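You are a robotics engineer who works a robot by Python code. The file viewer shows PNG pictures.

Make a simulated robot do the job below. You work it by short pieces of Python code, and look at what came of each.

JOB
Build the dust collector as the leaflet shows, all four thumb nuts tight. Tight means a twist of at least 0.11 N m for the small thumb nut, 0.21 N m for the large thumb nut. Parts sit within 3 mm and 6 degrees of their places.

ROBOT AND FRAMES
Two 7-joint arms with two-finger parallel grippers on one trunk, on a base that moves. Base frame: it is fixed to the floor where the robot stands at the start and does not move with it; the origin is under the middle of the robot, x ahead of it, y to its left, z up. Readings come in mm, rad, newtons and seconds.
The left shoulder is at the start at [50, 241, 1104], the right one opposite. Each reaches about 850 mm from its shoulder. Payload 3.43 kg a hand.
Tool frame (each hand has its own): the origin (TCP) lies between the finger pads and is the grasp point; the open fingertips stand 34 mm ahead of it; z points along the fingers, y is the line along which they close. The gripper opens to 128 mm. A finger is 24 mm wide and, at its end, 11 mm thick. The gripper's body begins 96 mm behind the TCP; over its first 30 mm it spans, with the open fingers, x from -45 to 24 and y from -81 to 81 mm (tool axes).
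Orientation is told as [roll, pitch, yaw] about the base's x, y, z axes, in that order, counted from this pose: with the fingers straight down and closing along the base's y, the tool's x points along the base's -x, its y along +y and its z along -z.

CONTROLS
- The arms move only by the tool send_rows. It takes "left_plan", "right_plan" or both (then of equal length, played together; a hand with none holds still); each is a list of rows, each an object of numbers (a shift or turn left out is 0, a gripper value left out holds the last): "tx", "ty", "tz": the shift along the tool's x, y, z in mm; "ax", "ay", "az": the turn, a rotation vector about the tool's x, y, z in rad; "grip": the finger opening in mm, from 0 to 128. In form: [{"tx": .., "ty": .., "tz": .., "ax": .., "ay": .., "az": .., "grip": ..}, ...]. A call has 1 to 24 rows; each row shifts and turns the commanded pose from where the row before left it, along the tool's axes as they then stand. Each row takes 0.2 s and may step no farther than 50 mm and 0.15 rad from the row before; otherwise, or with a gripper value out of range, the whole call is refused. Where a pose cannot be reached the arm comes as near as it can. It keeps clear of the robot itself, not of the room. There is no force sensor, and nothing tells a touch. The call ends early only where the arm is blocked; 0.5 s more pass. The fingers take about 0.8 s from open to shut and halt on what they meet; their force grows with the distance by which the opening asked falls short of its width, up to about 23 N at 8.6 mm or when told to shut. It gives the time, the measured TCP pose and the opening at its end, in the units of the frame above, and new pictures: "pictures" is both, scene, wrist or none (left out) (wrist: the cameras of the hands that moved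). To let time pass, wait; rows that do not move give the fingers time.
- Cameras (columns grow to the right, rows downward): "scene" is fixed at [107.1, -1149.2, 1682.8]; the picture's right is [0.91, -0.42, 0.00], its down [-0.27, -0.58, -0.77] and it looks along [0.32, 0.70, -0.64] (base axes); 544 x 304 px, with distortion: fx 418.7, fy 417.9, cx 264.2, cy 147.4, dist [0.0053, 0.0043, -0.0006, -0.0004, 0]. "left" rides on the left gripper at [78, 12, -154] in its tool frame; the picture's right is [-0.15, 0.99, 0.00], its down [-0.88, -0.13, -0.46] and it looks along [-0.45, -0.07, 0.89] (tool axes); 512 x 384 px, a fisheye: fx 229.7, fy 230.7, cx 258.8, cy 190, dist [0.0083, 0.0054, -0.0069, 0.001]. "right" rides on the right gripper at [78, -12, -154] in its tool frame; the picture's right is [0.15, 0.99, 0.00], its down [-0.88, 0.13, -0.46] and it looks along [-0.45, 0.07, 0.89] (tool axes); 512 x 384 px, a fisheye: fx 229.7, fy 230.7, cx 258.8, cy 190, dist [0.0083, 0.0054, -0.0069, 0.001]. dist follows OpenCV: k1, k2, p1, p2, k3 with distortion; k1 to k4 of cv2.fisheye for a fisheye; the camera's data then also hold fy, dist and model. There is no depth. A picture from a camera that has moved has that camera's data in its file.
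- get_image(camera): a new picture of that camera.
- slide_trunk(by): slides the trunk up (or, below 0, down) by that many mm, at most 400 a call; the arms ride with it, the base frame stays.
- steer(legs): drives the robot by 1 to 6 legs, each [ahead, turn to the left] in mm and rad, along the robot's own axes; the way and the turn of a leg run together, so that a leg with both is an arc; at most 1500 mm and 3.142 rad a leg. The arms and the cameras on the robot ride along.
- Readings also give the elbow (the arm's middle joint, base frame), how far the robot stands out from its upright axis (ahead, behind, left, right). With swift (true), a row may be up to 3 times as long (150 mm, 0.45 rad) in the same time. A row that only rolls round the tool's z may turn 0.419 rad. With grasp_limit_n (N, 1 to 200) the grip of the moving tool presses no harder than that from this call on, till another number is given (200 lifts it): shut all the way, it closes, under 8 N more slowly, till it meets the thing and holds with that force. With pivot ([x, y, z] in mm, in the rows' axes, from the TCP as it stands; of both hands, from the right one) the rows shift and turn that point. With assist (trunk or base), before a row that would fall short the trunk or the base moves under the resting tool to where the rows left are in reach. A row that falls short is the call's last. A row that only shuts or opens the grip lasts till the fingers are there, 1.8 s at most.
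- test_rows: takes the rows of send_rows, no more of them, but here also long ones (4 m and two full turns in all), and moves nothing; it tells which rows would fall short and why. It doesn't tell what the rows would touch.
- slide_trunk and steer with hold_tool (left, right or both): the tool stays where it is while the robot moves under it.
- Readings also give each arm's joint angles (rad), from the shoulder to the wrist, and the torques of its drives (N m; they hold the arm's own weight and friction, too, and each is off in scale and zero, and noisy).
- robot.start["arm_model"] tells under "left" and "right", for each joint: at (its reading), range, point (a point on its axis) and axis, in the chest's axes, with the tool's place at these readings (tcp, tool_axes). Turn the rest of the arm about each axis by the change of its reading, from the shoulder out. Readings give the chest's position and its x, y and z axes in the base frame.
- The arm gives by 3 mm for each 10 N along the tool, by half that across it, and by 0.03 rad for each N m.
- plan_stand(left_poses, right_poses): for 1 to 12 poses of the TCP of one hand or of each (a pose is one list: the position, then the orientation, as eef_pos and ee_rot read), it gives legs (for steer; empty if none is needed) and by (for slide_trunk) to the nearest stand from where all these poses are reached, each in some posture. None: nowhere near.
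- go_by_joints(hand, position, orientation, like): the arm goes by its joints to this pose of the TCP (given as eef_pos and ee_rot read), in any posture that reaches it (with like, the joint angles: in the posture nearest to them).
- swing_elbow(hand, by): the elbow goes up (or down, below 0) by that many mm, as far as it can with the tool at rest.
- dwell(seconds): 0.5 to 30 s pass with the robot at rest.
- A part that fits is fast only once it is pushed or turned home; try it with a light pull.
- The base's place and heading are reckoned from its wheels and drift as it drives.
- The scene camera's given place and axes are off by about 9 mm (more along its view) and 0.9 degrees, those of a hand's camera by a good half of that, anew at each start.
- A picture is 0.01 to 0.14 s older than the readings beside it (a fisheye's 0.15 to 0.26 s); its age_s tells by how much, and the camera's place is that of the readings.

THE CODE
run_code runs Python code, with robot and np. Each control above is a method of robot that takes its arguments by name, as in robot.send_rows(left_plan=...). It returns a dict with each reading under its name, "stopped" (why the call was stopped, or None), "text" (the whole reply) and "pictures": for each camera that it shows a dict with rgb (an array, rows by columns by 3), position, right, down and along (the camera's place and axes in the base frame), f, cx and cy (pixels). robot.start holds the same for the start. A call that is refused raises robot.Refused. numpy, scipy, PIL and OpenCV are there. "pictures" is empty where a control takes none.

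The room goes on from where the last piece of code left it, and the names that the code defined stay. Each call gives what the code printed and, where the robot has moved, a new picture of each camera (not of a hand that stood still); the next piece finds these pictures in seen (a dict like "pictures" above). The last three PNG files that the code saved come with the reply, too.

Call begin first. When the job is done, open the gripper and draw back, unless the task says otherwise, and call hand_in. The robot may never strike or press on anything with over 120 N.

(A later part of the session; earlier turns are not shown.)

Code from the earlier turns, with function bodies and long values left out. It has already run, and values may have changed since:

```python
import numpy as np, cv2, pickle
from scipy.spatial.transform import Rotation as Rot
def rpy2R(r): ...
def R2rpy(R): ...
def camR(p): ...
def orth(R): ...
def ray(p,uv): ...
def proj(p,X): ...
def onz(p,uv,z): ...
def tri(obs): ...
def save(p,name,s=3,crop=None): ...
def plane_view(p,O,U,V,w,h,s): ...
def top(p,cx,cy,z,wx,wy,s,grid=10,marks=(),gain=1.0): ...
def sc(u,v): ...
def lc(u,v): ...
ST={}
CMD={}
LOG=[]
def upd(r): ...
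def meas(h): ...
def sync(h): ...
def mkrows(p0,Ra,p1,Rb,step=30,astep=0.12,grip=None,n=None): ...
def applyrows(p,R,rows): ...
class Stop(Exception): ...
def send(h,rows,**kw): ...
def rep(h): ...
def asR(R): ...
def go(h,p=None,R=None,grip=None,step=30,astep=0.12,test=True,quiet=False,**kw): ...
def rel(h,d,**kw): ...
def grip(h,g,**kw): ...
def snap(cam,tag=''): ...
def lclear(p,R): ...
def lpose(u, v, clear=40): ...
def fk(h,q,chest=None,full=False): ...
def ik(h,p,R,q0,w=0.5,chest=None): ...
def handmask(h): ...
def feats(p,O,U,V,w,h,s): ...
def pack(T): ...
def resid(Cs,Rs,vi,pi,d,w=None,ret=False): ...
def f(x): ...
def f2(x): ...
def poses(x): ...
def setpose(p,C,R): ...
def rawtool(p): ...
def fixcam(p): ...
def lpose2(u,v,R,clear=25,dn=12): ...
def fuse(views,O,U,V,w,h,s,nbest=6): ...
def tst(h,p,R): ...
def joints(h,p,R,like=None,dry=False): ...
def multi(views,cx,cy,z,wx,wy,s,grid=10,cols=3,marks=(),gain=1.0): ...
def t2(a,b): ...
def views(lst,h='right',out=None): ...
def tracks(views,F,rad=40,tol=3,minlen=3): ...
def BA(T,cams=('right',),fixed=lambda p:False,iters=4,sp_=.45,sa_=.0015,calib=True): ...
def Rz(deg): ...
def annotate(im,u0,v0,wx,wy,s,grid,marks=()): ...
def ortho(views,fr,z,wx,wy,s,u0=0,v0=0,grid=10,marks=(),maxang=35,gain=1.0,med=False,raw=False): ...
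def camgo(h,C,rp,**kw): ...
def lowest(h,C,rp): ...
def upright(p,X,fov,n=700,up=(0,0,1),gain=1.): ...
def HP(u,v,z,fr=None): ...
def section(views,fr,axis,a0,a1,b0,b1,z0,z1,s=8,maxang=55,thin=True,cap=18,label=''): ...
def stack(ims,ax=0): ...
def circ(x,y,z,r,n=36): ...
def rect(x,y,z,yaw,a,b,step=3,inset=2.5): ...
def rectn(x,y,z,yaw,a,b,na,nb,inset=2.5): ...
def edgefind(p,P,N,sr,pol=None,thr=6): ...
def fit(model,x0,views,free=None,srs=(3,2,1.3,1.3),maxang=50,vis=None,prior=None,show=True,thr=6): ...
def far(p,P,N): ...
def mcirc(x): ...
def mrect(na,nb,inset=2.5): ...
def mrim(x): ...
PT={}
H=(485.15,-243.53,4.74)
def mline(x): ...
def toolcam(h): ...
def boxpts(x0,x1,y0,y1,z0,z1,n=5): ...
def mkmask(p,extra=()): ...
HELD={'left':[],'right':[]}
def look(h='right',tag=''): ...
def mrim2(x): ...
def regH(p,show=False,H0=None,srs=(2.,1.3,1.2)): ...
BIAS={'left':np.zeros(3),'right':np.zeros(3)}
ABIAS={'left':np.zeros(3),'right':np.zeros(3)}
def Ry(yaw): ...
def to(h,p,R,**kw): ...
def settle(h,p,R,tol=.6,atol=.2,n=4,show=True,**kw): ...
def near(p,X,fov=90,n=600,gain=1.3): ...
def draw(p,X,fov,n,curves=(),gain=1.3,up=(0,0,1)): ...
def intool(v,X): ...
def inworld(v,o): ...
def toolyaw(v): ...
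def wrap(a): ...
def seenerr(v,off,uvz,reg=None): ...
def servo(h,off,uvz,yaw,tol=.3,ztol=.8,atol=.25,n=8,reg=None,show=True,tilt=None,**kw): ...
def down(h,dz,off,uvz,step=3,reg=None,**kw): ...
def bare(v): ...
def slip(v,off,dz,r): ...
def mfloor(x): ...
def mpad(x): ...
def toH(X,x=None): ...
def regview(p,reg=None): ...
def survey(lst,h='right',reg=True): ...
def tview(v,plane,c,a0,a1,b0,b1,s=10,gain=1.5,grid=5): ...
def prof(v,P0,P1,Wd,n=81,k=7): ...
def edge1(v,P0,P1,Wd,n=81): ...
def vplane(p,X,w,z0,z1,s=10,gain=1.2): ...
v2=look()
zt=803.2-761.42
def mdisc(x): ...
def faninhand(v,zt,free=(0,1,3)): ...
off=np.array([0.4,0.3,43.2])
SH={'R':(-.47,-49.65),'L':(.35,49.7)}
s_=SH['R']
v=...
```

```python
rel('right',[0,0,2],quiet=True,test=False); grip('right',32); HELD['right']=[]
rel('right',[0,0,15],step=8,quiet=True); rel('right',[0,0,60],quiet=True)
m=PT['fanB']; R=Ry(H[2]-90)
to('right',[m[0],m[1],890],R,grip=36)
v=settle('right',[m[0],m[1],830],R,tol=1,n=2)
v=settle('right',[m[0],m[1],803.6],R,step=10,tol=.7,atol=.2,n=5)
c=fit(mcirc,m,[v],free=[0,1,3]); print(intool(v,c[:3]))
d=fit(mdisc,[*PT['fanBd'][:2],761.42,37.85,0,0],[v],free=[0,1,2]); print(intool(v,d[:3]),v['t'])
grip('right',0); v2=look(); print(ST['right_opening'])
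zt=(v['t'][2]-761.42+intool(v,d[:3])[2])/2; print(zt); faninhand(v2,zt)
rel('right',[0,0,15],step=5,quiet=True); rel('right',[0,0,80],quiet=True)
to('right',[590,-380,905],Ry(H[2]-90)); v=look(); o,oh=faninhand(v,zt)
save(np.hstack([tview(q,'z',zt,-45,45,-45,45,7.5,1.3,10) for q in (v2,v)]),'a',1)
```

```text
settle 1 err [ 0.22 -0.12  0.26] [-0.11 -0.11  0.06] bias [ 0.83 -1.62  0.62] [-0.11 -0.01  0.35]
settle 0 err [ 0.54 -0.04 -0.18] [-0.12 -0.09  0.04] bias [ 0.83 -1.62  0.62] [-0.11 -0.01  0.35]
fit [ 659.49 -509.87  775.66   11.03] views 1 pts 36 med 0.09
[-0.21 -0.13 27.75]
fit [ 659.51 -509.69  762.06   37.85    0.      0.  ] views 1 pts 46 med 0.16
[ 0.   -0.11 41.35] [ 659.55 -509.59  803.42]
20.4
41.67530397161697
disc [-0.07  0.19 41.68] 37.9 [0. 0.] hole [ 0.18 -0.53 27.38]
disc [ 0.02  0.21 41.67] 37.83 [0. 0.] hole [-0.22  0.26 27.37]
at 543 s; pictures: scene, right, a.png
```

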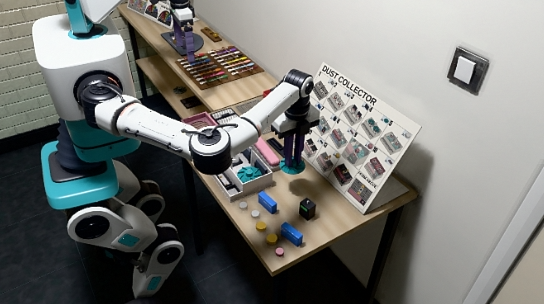

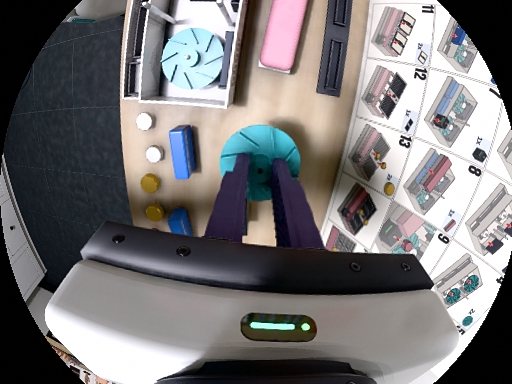

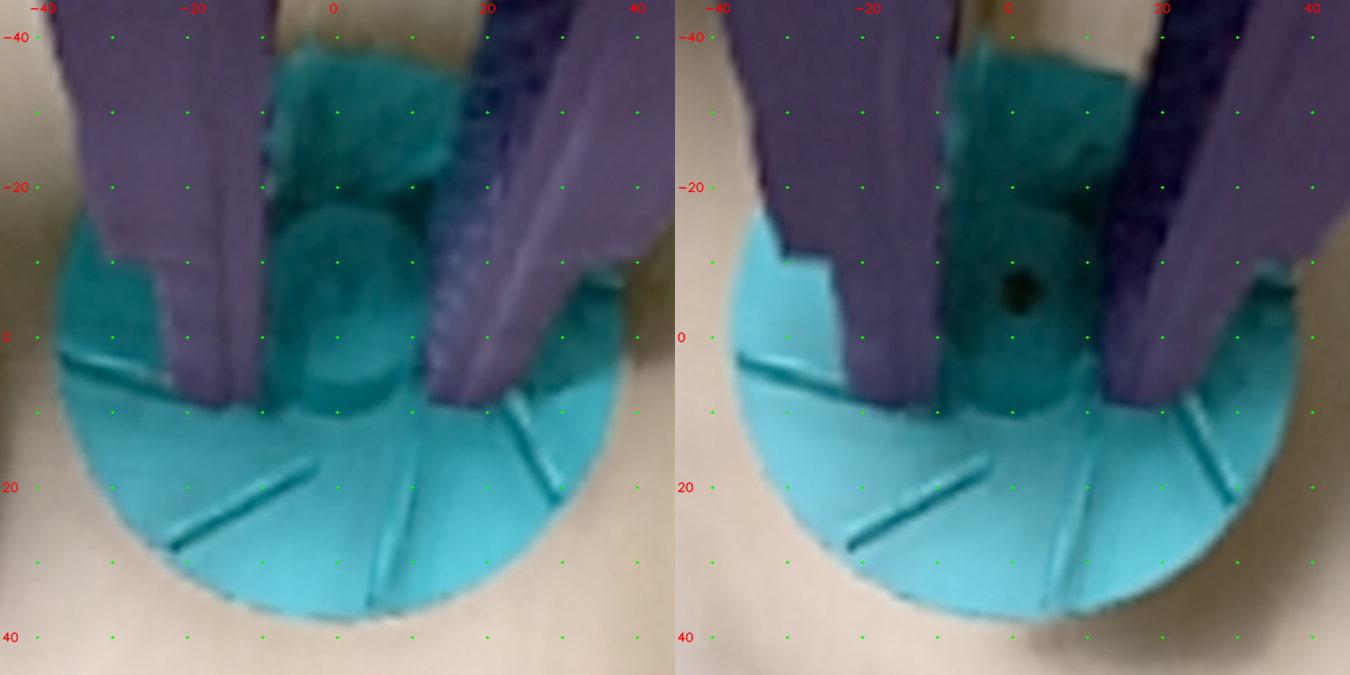

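```python
def lag(v,h='right'): return (v['t']-CMD[h][0]-BIAS[h])
def insert(off,uvz,steps,e0,h='right',lim=2.0,reg=None,cb=None):
    """go down by steps, stop when the part falls behind by lim mm (seen against the housing)"""
    z=e0
    for dz in steps:
        v=down(h,dz,off,uvz,reg=reg); z-=dz; e,x=seenerr(v,off,uvz,reg)
        if cb: cb(v)
        if e[2]-z>lim: print('contact: behind by',round(e[2]-z,2),'at',round(e[2],2)); break
    return v
off=np.array([0.0,0.2,zt+1.42]); HELD['right']=[np.vstack([circ(0,0,z,40)[0] for z in(33,44)])]
s_=SH['L']
to('right',HP(0,-50,872)+[0,0,off[2]],Ry(H[2]-90)); to('right',HP(*s_,872)+[0,0,off[2]],Ry(H[2]-90))
v=servo('right',off,(*s_,828),-90,tol=.7,n=4)
v=servo('right',off,(*s_,815.5),-90,step=6,tol=.35,show=2)
v=insert(off,(*s_,787.8),(3,2,2,2,4,4,4,4,2,2,2),seenerr(v,off,(*s_,787.8))[0][2])
faninhand(v,zt)
save(tview(v,'z',zt,-60,60,-45,60,7.5,1.3,10),'a',1)
```

```text
servo 1 err [0.2  0.17 0.62] [0.18 0.09 0.07] H [ 0.36 -0.33  0.62 -0.03] bias [-0.6  -2.78  0.05]
   [ 0.39 -0.35 -0.1 ] [ 0.19  0.05 -0.06]
   [0.16 0.31 0.01] [-0.29  0.25  0.02]
   [0.35 0.76 0.  ] [ 0.21  0.1  -0.03]
   [-0.02 -0.2   0.02] [0.21 0.11 0.09]
servo 3 err [-0.02 -0.2   0.02] [0.21 0.11 0.09] H [-0.07  0.5  -0.3  -0.02] bias [ 0.16 -2.45  0.05]
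down 3.0: part-target [-0.11 -0.08 24.52] lag [ 0.02 -0.22  0.28] H [ 0.1   0.02  0.46 -0.01] open 20.4
down 2.0: part-target [-0.07 -0.07 22.69] lag [-0.77 -0.43  0.21] H [-0.83 -0.23  0.21 -0.12] open 20.4
down 2.0: part-target [-0.08 -0.09 20.94] lag [-0.14  0.21  0.46] H [-0.18  0.41  0.21 -0.06] open 20.4
down 2.0: part-target [-0.08 -0.01 18.92] lag [0.11 0.64 0.95] H [ 0.13  0.79  0.72 -0.  ] open 20.4
down 4.0: part-target [-0.24 -0.55 15.07] lag [ 0.3  -0.43  0.85] H [0.48 0.25 0.48 0.02] open 20.4
down 4.0: part-target [-0.28 -0.45 11.27] lag [-0.12 -0.49  0.49] H [ 0.07  0.1  -0.08 -0.07] open 20.4
down 4.0: part-target [-0.18 -0.5   7.03] lag [ 0.12 -1.13  0.38] H [ 0.26 -0.47  0.06  0.02] open 20.4
down 4.0: part-target [-0.22 -0.5   2.76] lag [-0.67 -0.69  0.38] H [-0.54 -0.05  0.32 -0.01] open 20.4
down 2.0: part-target [-0.21 -0.53  0.78] lag [ 0.44 -0.17 -0.07] H [ 0.59  0.51 -0.15  0.  ] open 20.4
down 2.0: part-target [-0.12 -0.43  0.35] lag [ 0.47 -0.08  1.43] H [ 0.54  0.5  -0.22 -0.01] open 20.2
down 2.0: part-target [-0.04 -0.36  0.28] lag [0.49 0.   3.44] H [ 0.51  0.51 -0.14  0.01] open 20.2
contact: behind by 3.56 at 0.28
disc [-0.06  0.17 41.67] 37.92 [0. 0.] hole [-0.8   0.06 27.37]
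at 564 s; pictures: scene, right, a.png
```

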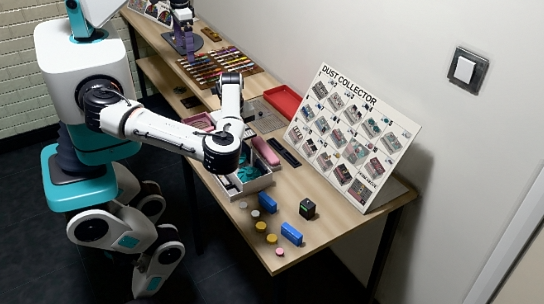

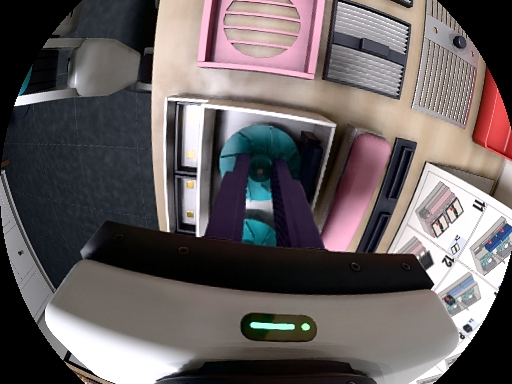

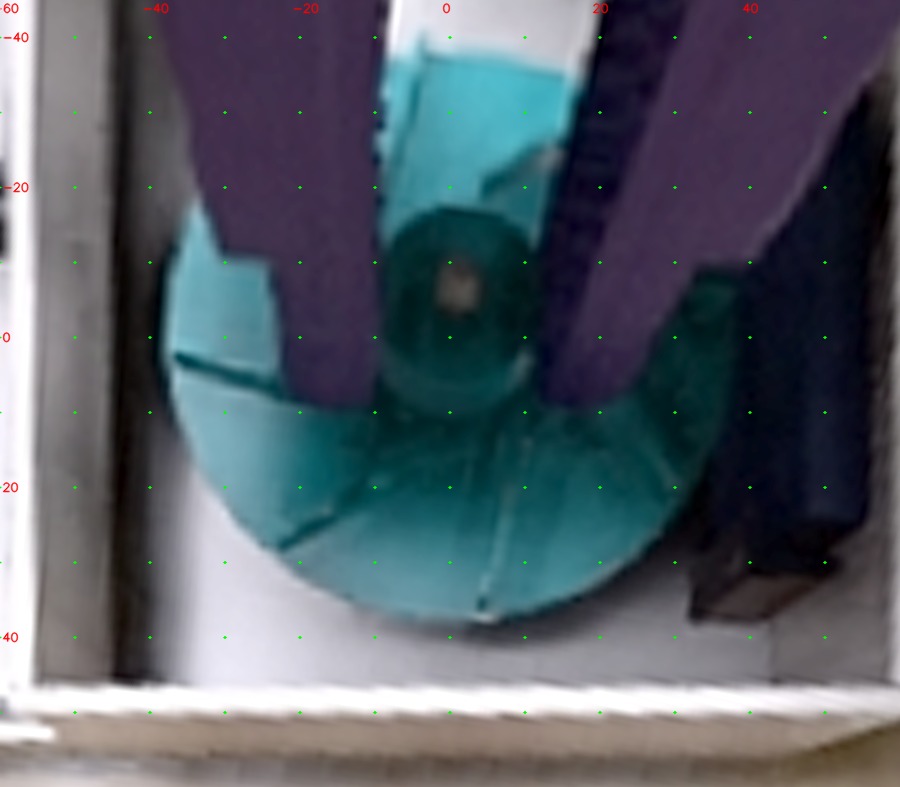

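```python
rel('right',[0,0,3],quiet=True,test=False); grip('right',32); HELD['right']=[]
rel('right',[0,0,15],step=8,quiet=True); rel('right',[0,0,50],quiet=True); grip('right',100)
W=survey([([485,-200,895],[0,0,-85]),([485,-300,895],[0,0,-85]),([430,-290,895],[0,0,-85]),([540,-290,895],[0,0,-85]),([490,-380,895],[0,0,-85]),([440,-240,895],[0,0,-175])])
for k in 'RL':
    c=fit(mcirc,[*HP(*SH[k],803.5),11],W); print(toH(c)); c2=fit(mcirc,[*HP(*SH[k],789.2),37.8],W,vis=lambda p,P,N:np.abs(N[:,1])>.5); print(toH(c2)); SH[k]=tuple(toH(c)[:2])
a=ortho(W,H,803.5,110,210,6,maxang=40)
m=PT['nS1']; R=Ry(-85)
to('right',[m[0],m[1],890],R,grip=38)
v=settle('right',[m[0],m[1],830],R,tol=1,n=2)
v=settle('right',[m[0],m[1],796.5],R,step=10,tol=.6,atol=.2,n=5)
xh=regH(v,True); c=fit(mcirc,m,[v],free=[0,1,3]); print(intool(v,c[:3]))
save(stack([a,draw(v,m[:3],70,600,[circ(*m)[0]],gain=1)]),'a',1)
```

```text
mean housing shift [ 0.28 -0.12  0.06 -0.01]
fit [ 488.89 -293.43  803.83   10.96] views 6 pts 202 med 0.14
[ -0.4  -50.04 803.83]
fit [ 488.84 -293.43  789.4    37.97] views 6 pts 135 med 0.16
[ -0.44 -50.04 789.4 ]
fit [ 481.23 -194.24  803.9    10.94] views 5 pts 168 med 0.13
[  0.17  49.45 803.9 ]
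fit [ 481.21 -194.24  789.34   37.84] views 6 pts 131 med 0.14
[  0.15  49.45 789.34]
settle 1 err [ 0.63  0.83 -1.18] [ 0.12 -0.15  0.02] bias [-0.15 -2.66 -0.25] [-0.05  0.22  0.12]
settle 4 err [ 0.66 -0.64 -0.36] [ 0.17 -0.16  0.12] bias [ 0.83 -2.07 -0.75] [ 0.03 -0.08  0.36]
fit [ 485.86 -244.16  818.91    4.78    0.  ] views 1 pts 143 med 0.08
fit [ 428.7  -384.66  771.07   12.56] views 1 pts 36 med 0.15
[-0.07 -0.2  25.07]
at 592 s; pictures: scene, right, a.png
```

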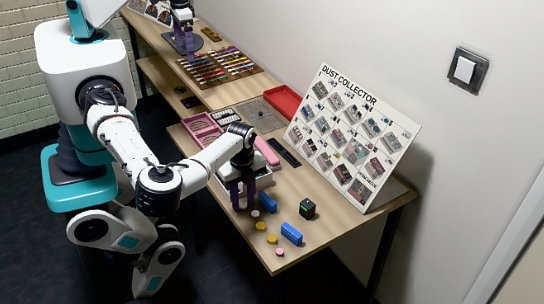

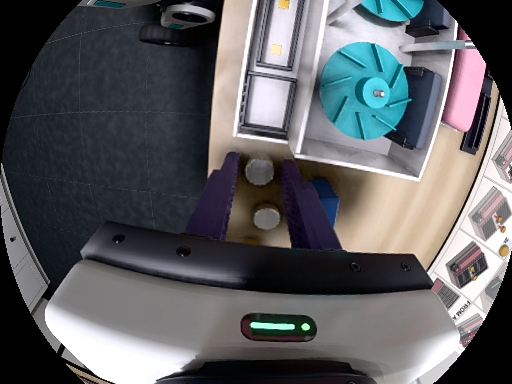

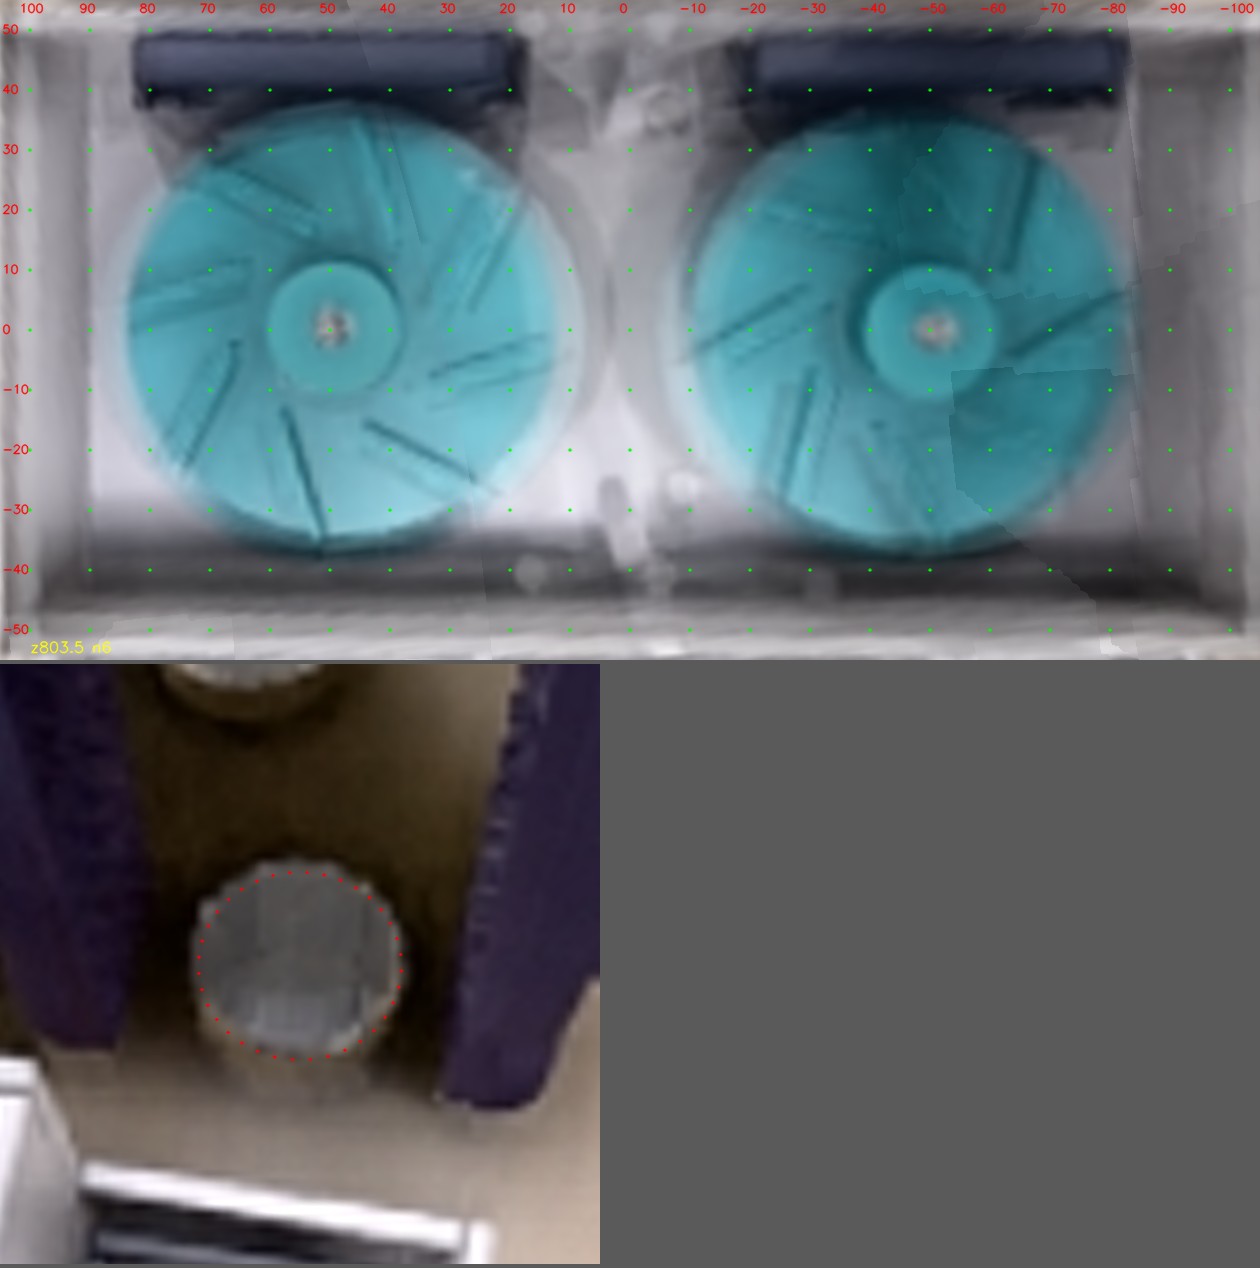

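```python
grip('right',0); v2=look(); print(ST['right_opening'])
znt=v2['t'][2]-(xh[2]-818.7)-771.07; print(znt)
def nutinhand(v,znt,r):
    c=fit(mcirc,[*inworld(v,np.array([0,.2,znt])),r],[bare(v)],free=[0,1,3],show=False,prior=[.02,.02,0,.3]); o=intool(v,c[:3]); print('nut',o,round(c[3],2)); return o
nutinhand(v2,znt,12.5)
rel('right',[0,0,15],step=5,quiet=True); rel('right',[0,0,80],quiet=True); v=look(); nutinhand(v,znt,12.5)
to('right',[470,-370,900],Ry(-40)); to('right',HP(*SH['R'],862)+[0,0,36],Ry(5)); v3=look(); nutinhand(v3,znt,12.5); print(ST['right_joint angles'])
save(np.hstack([tview(q,'z',znt,-22,22,-22,25,10,1.3) for q in (v2,v,v3)]),'a',1)
```

```text
23.8
24.496390490744147
nut [ 0.18  0.38 24.5 ] 12.56
nut [ 0.31 -0.32 24.5 ] 12.04
nut [-0.56  0.43 24.5 ] 11.83
[1.438, 1.117, -1.333, 2.018, -1.574, 1.703, -2.332]
at 600 s; pictures: scene, right, a.png
```

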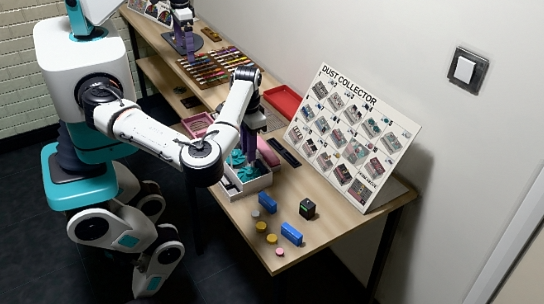

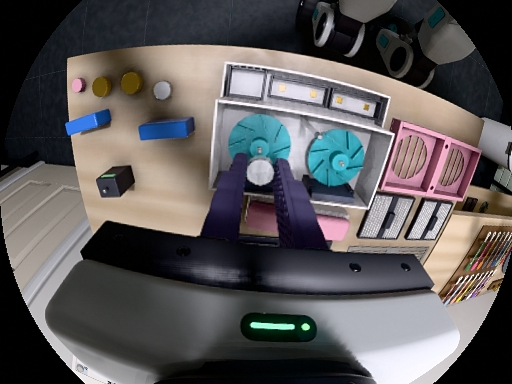

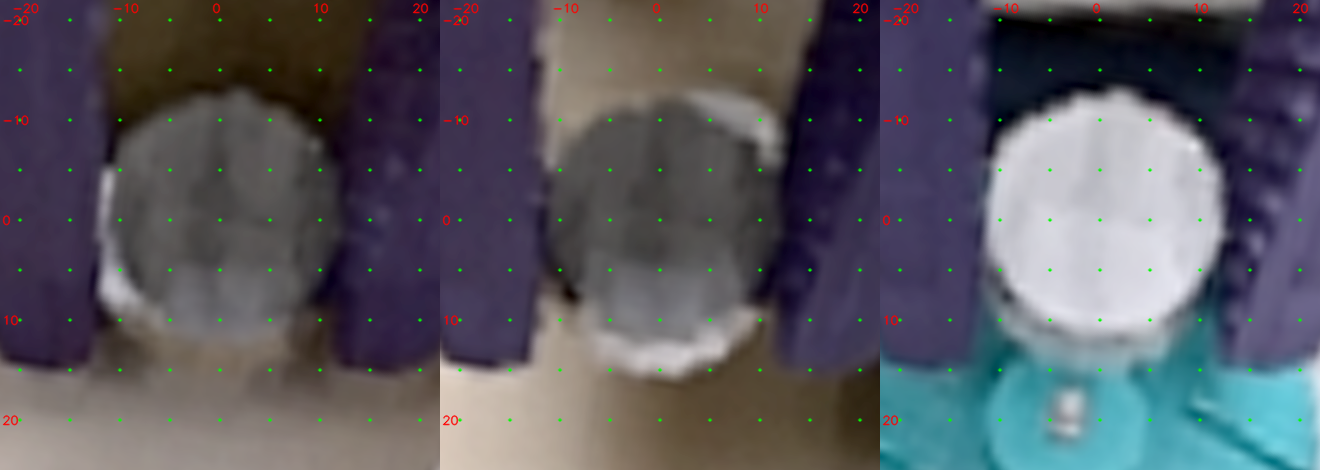

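```python
off=np.array([-0.1,0.2,znt+11.07]); HELD['right']=[np.vstack([circ(0,0,z,14)[0] for z in(23,37)])]
s_=SH['R']
v=servo('right',off,(*s_,826),25,tol=.7,n=4)
v=servo('right',off,(*s_,815.5),25,step=6,tol=.3,show=2); print(ST['right_joint angles'])
v=insert(off,(*s_,803.85),(2,1.5,1.5,1.5,1.5,1.5,1.5),seenerr(v,off,(*s_,803.85))[0][2],lim=1.5)
save(tview(v,'z',znt,-30,30,-22,35,10,1.3),'a',1)
```

```text
servo 0 err [-0.4   0.41 -0.59] [-0.06  0.18 -0.18] H [0.08 0.21 0.42 0.05] bias [ 0.83 -2.07 -0.75]
   [-0.43  0.37 -0.68] [-0.08  0.16 -0.18]
   [-0.39  0.35 -0.53] [-0.1   0.14 -0.22]
   [ 0.52 -0.01  0.52] [-0.03  0.1  -0.22]
   [ 0.55 -0.05  0.35] [-0.03  0.15  0.32]
   [ 0.52 -0.03  0.43] [-0.03  0.15  0.3 ]
   [-0.93 -0.57  0.58] [-0.32 -0.31 -0.22]
   [ 0.52 -0.08 -0.94] [-0.08  0.15 -0.18]
   [-0.3   0.02 -0.12] [0.14 0.04 0.08]
servo 7 err [-0.3   0.02 -0.12] [0.14 0.04 0.08] H [-0.06  0.45  0.26 -0.04] bias [ 0.88 -1.76 -1.42]
[1.361, 1.126, -1.372, 2.018, -1.646, 1.614, -2.782]
down 2.0: part-target [-0.23  0.02  9.41] lag [-1.03  0.09  0.15] H [-0.87  0.18  0.39  0.03] open 23.8
down 1.5: part-target [-0.28  0.06  8.07] lag [-0.91 -1.07  0.03] H [-0.77 -1.03  0.11  0.11] open 23.8
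down 1.5: part-target [-0.29  0.11  6.94] lag [-0.78 -0.58  0.79] H [-0.59 -0.6   0.5   0.05] open 23.8
down 1.5: part-target [-0.14  0.03  5.1 ] lag [-0.29  0.24  0.59] H [-0.16  0.31  0.64 -0.03] open 23.8
down 1.5: part-target [-0.06  0.18  3.56] lag [-1.07  0.83  0.2 ] H [-1.11  0.75  0.28  0.07] open 23.8
down 1.5: part-target [0.14 0.23 2.82] lag [-0.46 -0.01  1.06] H [-0.64 -0.15  0.38  0.03] open 23.8
down 1.5: part-target [0.19 0.19 2.6 ] lag [-0.49  0.03  2.56] H [-0.65 -0.08  0.61 -0.04] open 23.8
contact: behind by 2.07 at 2.6
at 616 s; pictures: scene, right, a.png
```

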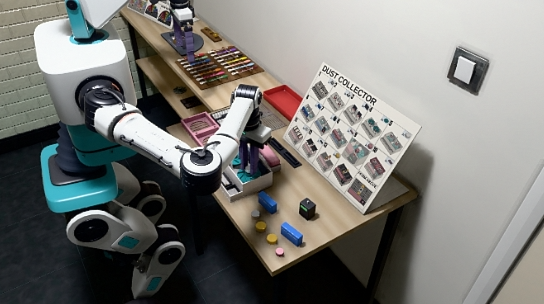

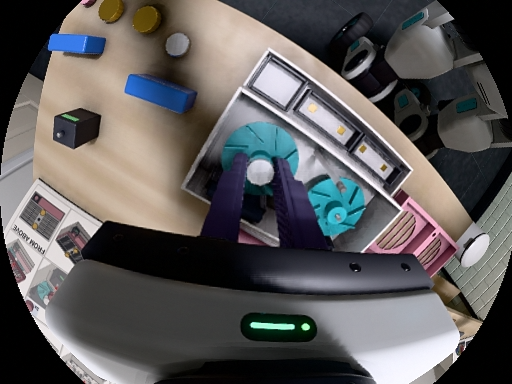

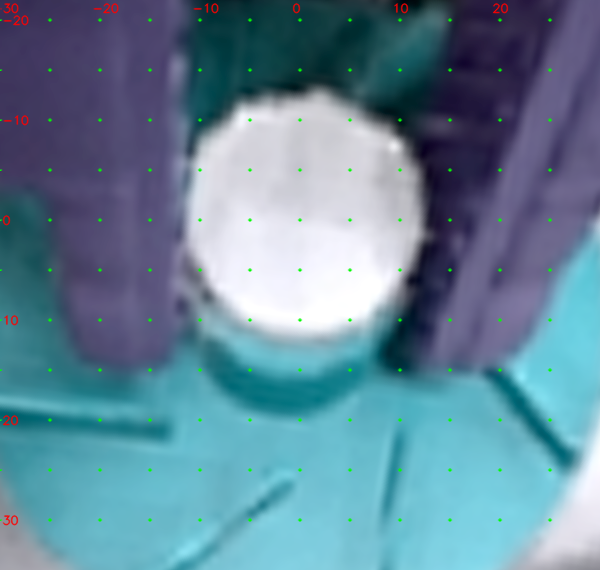

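```python
def tq(h='right',n=4):
    a=[]
    for i in range(n): upd(robot.dwell(seconds=.5)); a.append(ST[h+'_joint torques'][6])
    return np.mean(a),np.std(a)
def turn(deg,off,uvz,dz=0,h='right',astep=.15,n=3,reg=None):
    p0,Ra=CMD[h]; Rn=Rz(-deg)@Ra; pn=p0+Ra@off-Rn@off-[0,0,dz]
    go(h,pn,Rn,astep=astep,quiet=True); t7=ST[h+'_joint torques'][6]; T=tq(h,n); v=look(h); e,x=seenerr(v,off,uvz,reg)
    cy=np.degrees(Rot.from_matrix(v['Rt']@CMD[h][1].T).as_rotvec()-ABIAS[h])
    print('yaw %.0f'%toolyaw(v),'part',e,'lag',lag(v,h),'alag',cy,'T7 %.2f %.3f'%(t7,T[0]),'H',np.round(x[:4]-[H[0],H[1],818.7,H[2]],2),'open',ST[h+'_opening'],'j7',ST[h+'_joint angles'][6])
    return v,e,T[0],x
print(tq(n=8))
for i in range(4):
    v,e,T,x=turn(30,off,(*s_,803.85),dz=0.1)
    if abs(x[3]-H[2])>1 or abs(T)>.25: break
save(tview(v,'z',znt,-30,30,-22,35,10,1.3),'a',1)
```

```text
(np.float64(0.04), np.float64(0.021794494717703367))
yaw -0 part [0.27 0.35 2.69] lag [0.17 0.41 2.07] alag [ 0.07 -0.27  0.15] T7 0.11 0.063 H [ 0.09  0.11 -0.07 -0.03] open 23.8 j7 -2.258
yaw -30 part [ 0.08 -0.13  2.63] lag [-0.47 -0.43  2.33] alag [ 0.32 -0.06  0.02] T7 0.12 0.077 H [-0.52 -0.1   0.16 -0.  ] open 23.8 j7 -1.737
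yaw -60 part [ 0.06 -0.24  2.61] lag [-0.62 -0.24  2.6 ] alag [ 0.33 -0.2   0.17] T7 0.14 0.060 H [-0.52  0.2   0.34 -0.04] open 23.8 j7 -1.216
yaw -90 part [ 0.12 -0.22  2.26] lag [ 0.7  -0.25  2.53] alag [ 0.27 -0.19  0.06] T7 0.11 0.070 H [ 0.7   0.14  0.52 -0.  ] open 23.8 j7 -0.689
at 633 s; pictures: scene, right, a.png
```

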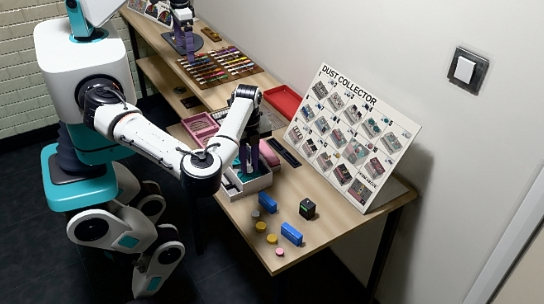

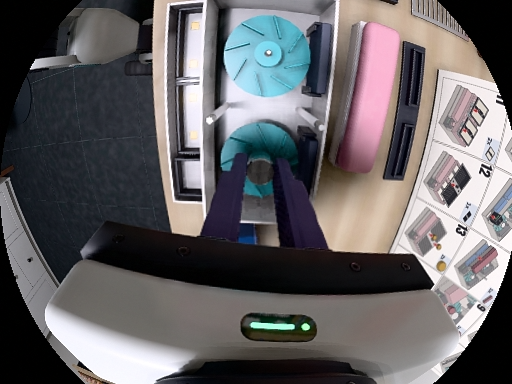

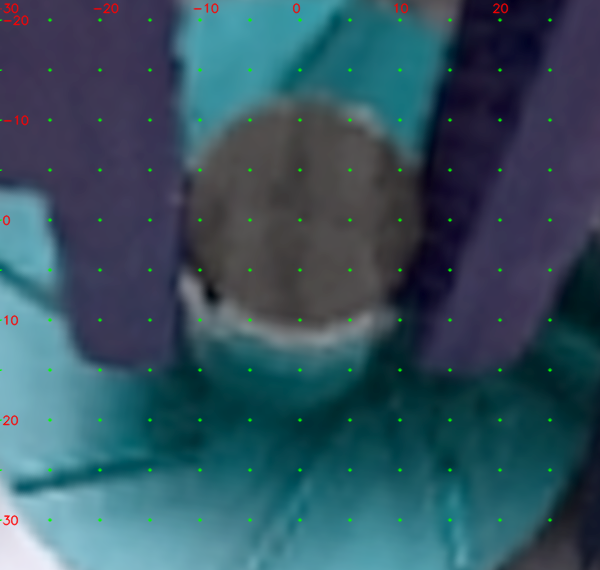

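```python
for i in range(6):
    v,e,T,x=turn(32,off,(*s_,803.85),dz=0.1)
    if abs(x[3]-H[2])>1 or abs(T)>.25: break
save(tview(v,'z',znt,-30,30,-22,35,10,1.3),'a',1)
```

```text
yaw -122 part [0.08 0.03 2.45] lag [ 0.16 -0.48  2.47] alag [ 0.21 -0.31  0.01] T7 0.12 0.063 H [ 0.28 -0.38  0.17 -0.01] open 23.8 j7 -0.129
yaw -154 part [-0.12  0.25  2.24] lag [-0.47 -0.49  2.3 ] alag [ 0.16 -0.31 -0.05] T7 0.10 0.043 H [-0.22 -0.64  0.11  0.08] open 23.8 j7 0.429
yaw 174 part [-0.37  0.28  2.29] lag [-0.15 -0.44  2.49] alag [ 0.24 -0.53  0.1 ] T7 0.10 0.057 H [ 0.47 -0.58  0.14  0.09] open 23.8 j7 0.986
yaw 142 part [-0.23  0.16  1.99] lag [-0.67  0.05  2.75] alag [ 0.19 -0.28 -0.16] T7 0.15 0.060 H [-0.27  0.02  0.61  0.01] open 23.8 j7 1.546
yaw 110 part [-0.21  0.12  1.93] lag [-0.74 -0.48  2.1 ] alag [ 0.22 -0.36 -0.09] T7 0.10 0.073 H [-0.34 -0.46 -0.08  0.03] open 23.8 j7 2.101
yaw 78 part [ 0.12 -0.22  1.79] lag [ 0.59 -0.96  2.22] alag [ 0.19 -0.09 -0.17] T7 0.12 0.063 H [ 0.58 -0.62  0.08 -0.06] open 23.8 j7 2.658
at 652 s; pictures: scene, right, a.png
```

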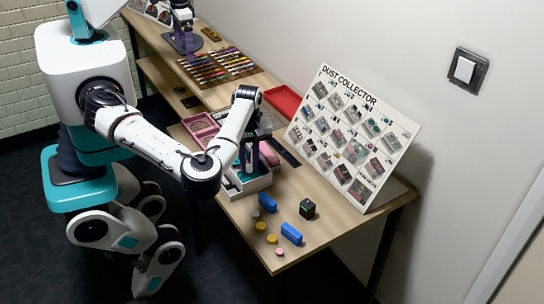

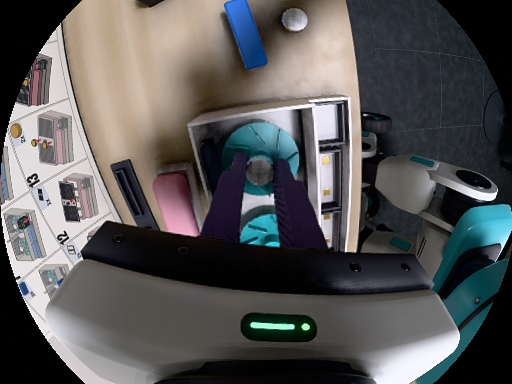

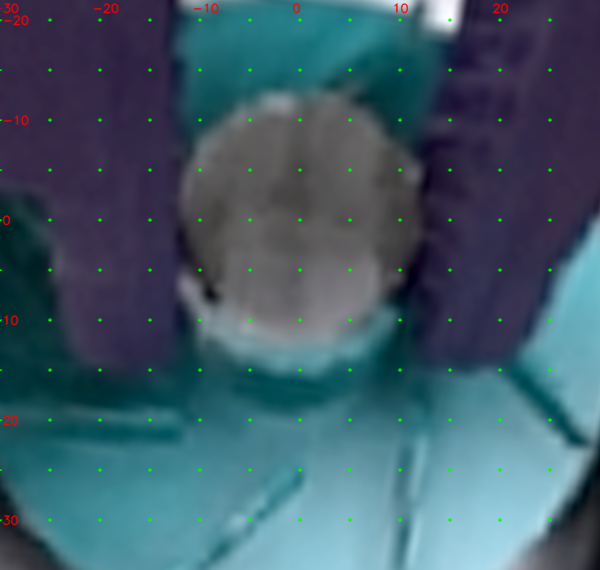

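```python
def rewind(off,uvz,zrel,opening,start=25,lift=2.,h='right',reg=None,**kw):
    """let go, turn back to yaw=start, centre and regrip with the part's point zrel above uvz"""
    rel(h,[0,0,lift],quiet=True,test=False); grip(h,opening); robot.dwell(seconds=.5)
    j0=ST[h+'_joint angles'][6]; cur=np.degrees(R2rpy(CMD[h][1])[2]); tot=(H[2]+start-cur)%360
    if tot>1:
        n=int(np.ceil(tot/110))
        for i in range(n): go(h,None,Rz(tot/n)@CMD[h][1],astep=.14,quiet=True)
    v=servo(h,off,(uvz[0],uvz[1],uvz[2]+zrel),start,tol=.45,ztol=.8,atol=.4,n=5,reg=reg,show=False)
    grip(h,0,**kw); v=look(h); e,x=seenerr(v,off,uvz,reg); print('regrip: part',e,'open',ST[h+'_opening'],'j7',ST[h+'_joint angles'][6],'T7',tq(h))
    return v
U=(*s_,803.85)
v=rewind(off,U,1.8,34); nutinhand(v,znt,12.2)
rel('right',[0,0,-.8],quiet=True,test=False)
for i in range(7):
    v,e,T,x=turn(45,off,U,dz=0.125)
    if abs(x[3]-H[2])>1 or abs(T)>.15: break
```

```text
regrip: part [0.31 0.03 1.78] open 23.9 j7 -2.789 T7 (np.float64(0.052500000000000005), np.float64(0.010897247358851685))
nut [-0.52  0.18 24.5 ] 11.98
yaw -15 part [ 0.31 -0.14  1.85] lag [-0.03  0.32  0.87] alag [ 0.21 -0.31  0.07] T7 0.10 0.060 H [-0.1   0.6  -0.11 -0.05] open 23.9 j7 -2.0
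yaw -60 part [ 0.02 -0.54  1.9 ] lag [-0.39 -1.22  1.33] alag [ 0.43 -0.04  0.15] T7 0.08 0.067 H [-0.34 -0.41  0.17 -0.05] open 23.9 j7 -1.22
yaw -105 part [-0.17 -0.46  1.66] lag [-0.32 -0.01  1.13] alag [ 0.07 -0.2   0.05] T7 0.02 0.063 H [ 0.02  0.5   0.1  -0.05] open 23.9 j7 -0.431
yaw -150 part [-0.23 -0.18  1.56] lag [-0.12 -1.08  1.06] alag [ 0.01 -0.13 -0.19] T7 0.05 0.060 H [ 0.1  -0.89  0.    0.11] open 23.9 j7 0.36
yaw 165 part [-0.15 -0.1   1.63] lag [-1.22 -0.83  1.19] alag [ 0.04 -0.05 -0.19] T7 0.07 0.027 H [-1.06 -0.71 -0.07  0.02] open 23.9 j7 1.136
yaw 120 part [-0.05 -0.25  1.3 ] lag [-1.55 -0.75  1.32] alag [ 0.31 -0.13  0.11] T7 0.09 0.023 H [-1.46 -0.31  0.27  0.04] open 23.9 j7 1.915
yaw 75 part [ 0.08 -0.48  1.31] lag [-0.54 -1.14  1.01] alag [ 0.14 -0.15  0.09] T7 0.07 0.043 H [-0.55 -0.58 -0.17  0.03] open 23.8 j7 2.698
at 694 s; pictures: scene
```

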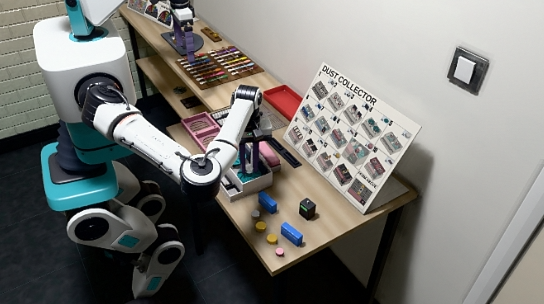

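```python
def stroke(off,U,step=45,n=7,Tlim=.14,reg=None,pitch=.8):
    for i in range(n):
        if ST['right_joint angles'][6]+np.radians(step)>2.93: break
        v,e,T,x=turn(step,off,U,dz=pitch*step/360,reg=reg)
        if abs(x[3]-H[2])>.7 or abs(T)>Tlim: print('resistance'); break
    return v,e
v=rewind(off,U,1.2,34,lift=1); rel('right',[0,0,-.8],quiet=True,test=False)
v,e=stroke(off,U)
save(tview(v,'z',znt,-30,30,-22,35,10,1.3),'a',1)
```

```text
regrip: part [ 0.13 -0.29  1.95] open 24.3 j7 -2.782 T7 (np.float64(0.04), np.float64(0.02))
yaw -16 part [-0.03 -0.06  1.75] lag [-0.35  0.39  1.43] alag [ 0.09 -0.42 -0.25] T7 0.11 0.067 H [-0.06  0.51 -0.02 -0.  ] open 24.3 j7 -1.991
yaw -60 part [-0.44 -0.34  1.97] lag [-0.48 -0.14  2.02] alag [ 0.19 -0.43  0.15] T7 0.02 0.000 H [ 0.24  0.32  0.26 -0.01] open 24.3 j7 -1.213
yaw -105 part [-0.11 -0.16  1.82] lag [ 0.45 -1.14  2.04] alag [-0.03 -0.    0.09] T7 0.01 0.010 H [ 0.52 -1.    0.32  0.06] open 24.3 j7 -0.428
yaw -150 part [-0.27 -0.02  1.44] lag [-0.14 -0.69  1.85] alag [ 0.16 -0.13  0.01] T7 0.11 0.040 H [ 0.12 -0.58  0.41  0.1 ] open 24.3 j7 0.354
yaw 165 part [-0.16 -0.41  1.66] lag [-0.64 -0.97  2.03] alag [ 0.5  -0.31 -0.04] T7 0.09 0.007 H [-0.35 -0.26  0.27  0.08] open 24.3 j7 1.129
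yaw 120 part [ 0.09 -0.06  1.32] lag [-0.7  -0.72  1.24] alag [-0.11 -0.01  0.02] T7 0.01 0.020 H [-0.83 -0.74 -0.27  0.05] open 24.3 j7 1.922
yaw 75 part [-0.01 -0.25  1.13] lag [-1.01 -0.34  1.3 ] alag [ 0.13 -0.38  0.35] T7 0.06 0.003 H [-0.8  -0.01 -0.14  0.03] open 24.3 j7 2.698
at 734 s; pictures: scene, a.png
```

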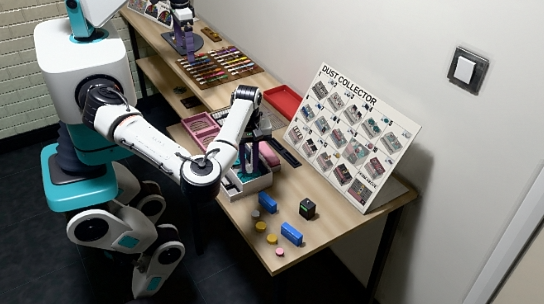

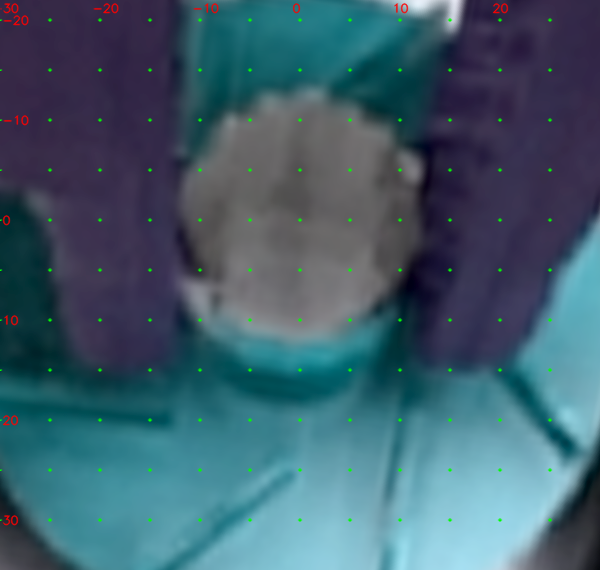

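```python
v=rewind(off,U,.5,34,lift=1.3); rel('right',[0,0,-.5],quiet=True,test=False)
v,e=stroke(off,U,step=24,n=13)
save(tview(v,'z',znt,-30,30,-22,35,10,1.3),'a',1)
```

```text
regrip: part [-0.31 -0.18  0.5 ] open 24.1 j7 -2.782 T7 (np.float64(0.0375), np.float64(0.014790199457749039))
yaw 6 part [-0.4  -0.03  0.4 ] lag [-1.14  0.66  1.46] alag [-0.06 -0.15  0.03] T7 0.06 0.047 H [-0.72  0.64  1.    0.08] open 24.1 j7 -2.363
yaw -18 part [-0.37  0.06  0.25] lag [0.09 0.48 0.79] alag [-0.03 -0.21 -0.23] T7 0.11 0.050 H [ 0.6   0.4   0.43 -0.01] open 24.1 j7 -1.941
yaw -42 part [-0.26  0.1   0.41] lag [-0.04  0.83  0.55] alag [-0.13 -0.31 -0.1 ] T7 0.12 0.087 H [ 0.42  0.65 -0.02 -0.02] open 24.1 j7 -1.522
yaw -66 part [-0.14  0.16  0.22] lag [-0.06  0.34  0.1 ] alag [ 0.03 -0.24  0.06] T7 0.12 0.073 H [ 0.28  0.2  -0.33 -0.07] open 24.1 j7 -1.11
yaw -90 part [ 0.07 -0.39 -0.4 ] lag [ 0.54 -0.78 -0.51] alag [-0.07 -0.32  0.05] T7 0.08 0.047 H [ 0.7  -0.44 -0.38 -0.04] open 23.2 j7 -0.691
yaw -114 part [-0.07  0.35  0.01] lag [-0.03 -0.25 -0.17] alag [-0.03 -0.23  0.08] T7 0.17 0.050 H [ 0.18 -0.62 -0.51  0.  ] open 23.1 j7 -0.276
yaw -138 part [-0.1   0.36 -0.13] lag [ 0.21 -0.16 -0.6 ] alag [-0.01 -0.24  0.24] T7 0.16 0.060 H [ 0.46 -0.52 -0.85 -0.02] open 23.1 j7 0.138
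yaw -162 part [-0.28  0.3  -0.12] lag [-0.75 -0.42 -0.18] alag [ 0.01 -0.35  0.05] T7 0.27 0.087 H [-0.29 -0.72 -0.49  0.04] open 23.1 j7 0.56
yaw 174 part [-0.58  0.45 -0.12] lag [-0.45  0.32  0.33] alag [-0.03 -0.3   0.15] T7 0.29 0.097 H [ 0.29 -0.15 -0.03  0.03] open 23.6 j7 0.977
yaw 150 part [-0.09  0.44 -0.08] lag [-0.04  0.51  0.31] alag [-0.04 -0.38 -0.01] T7 0.22 0.083 H [ 0.29  0.05 -0.14  0.  ] open 24.0 j7 1.398
yaw 126 part [ 0.09  0.59 -0.14] lag [-0.37  1.04  0.67] alag [ 0.01 -0.22 -0.02] T7 0.22 0.100 H [-0.25  0.46  0.22 -0.09] open 23.1 j7 1.815
yaw 102 part [ 0.23 -0.16 -0.27] lag [-0.43 -0.59  1.66] alag [-0.18 -0.37  0.24] T7 0.32 0.117 H [-0.47 -0.54  1.29  0.05] open 24.0 j7 2.231
yaw 78 part [-0.09 -0.27 -0.71] lag [-0.84 -0.53  1.08] alag [-0.1  -0.31  0.35] T7 0.10 0.033 H [-0.56 -0.32  1.1  -0.01] open 23.6 j7 2.646
at 792 s; pictures: scene, a.png
```

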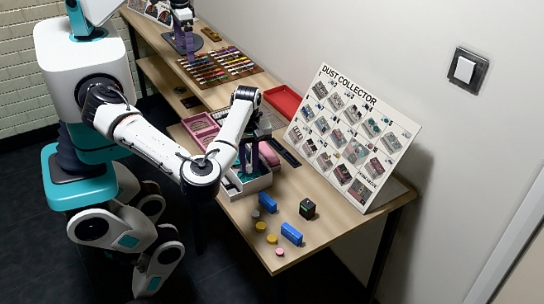

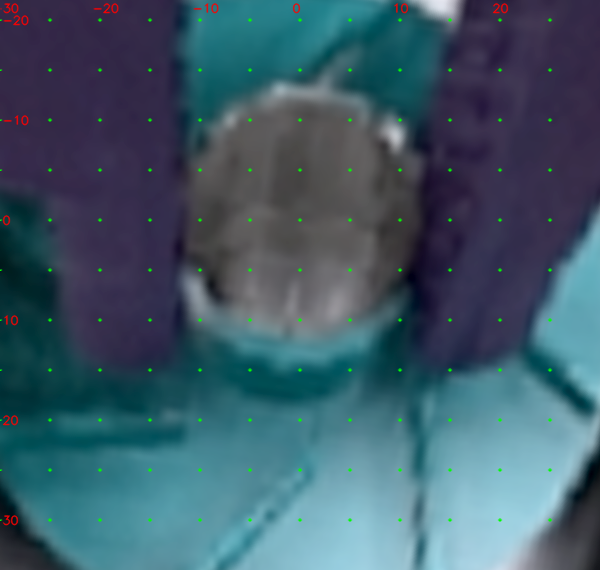

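```python
last=[p for p in LOG[-14:]]
ims=[]
for p in last[1:]:
    q=regview(dict(p)); q['mask']=np.full((384,512),255,np.uint8)
    ims.append(ortho([q],H,796.5,84,84,3.3,s_[0],s_[1],grid=0,gain=1.4))
ims+= [ims[0]*0]*2
save(stack([stack(ims[i:i+5],1) for i in (0,5,10)]),'a',1)
ims=[tview(p,'z',znt,-17,17,-17,20,8,1.3,grid=100) for p in last[1:]]; ims+=[ims[0]*0]*2
save(stack([stack(ims[i:i+5],1) for i in (0,5,10)]),'b',1)
```

```text
at 792 s; pictures: a.png, b.png
```

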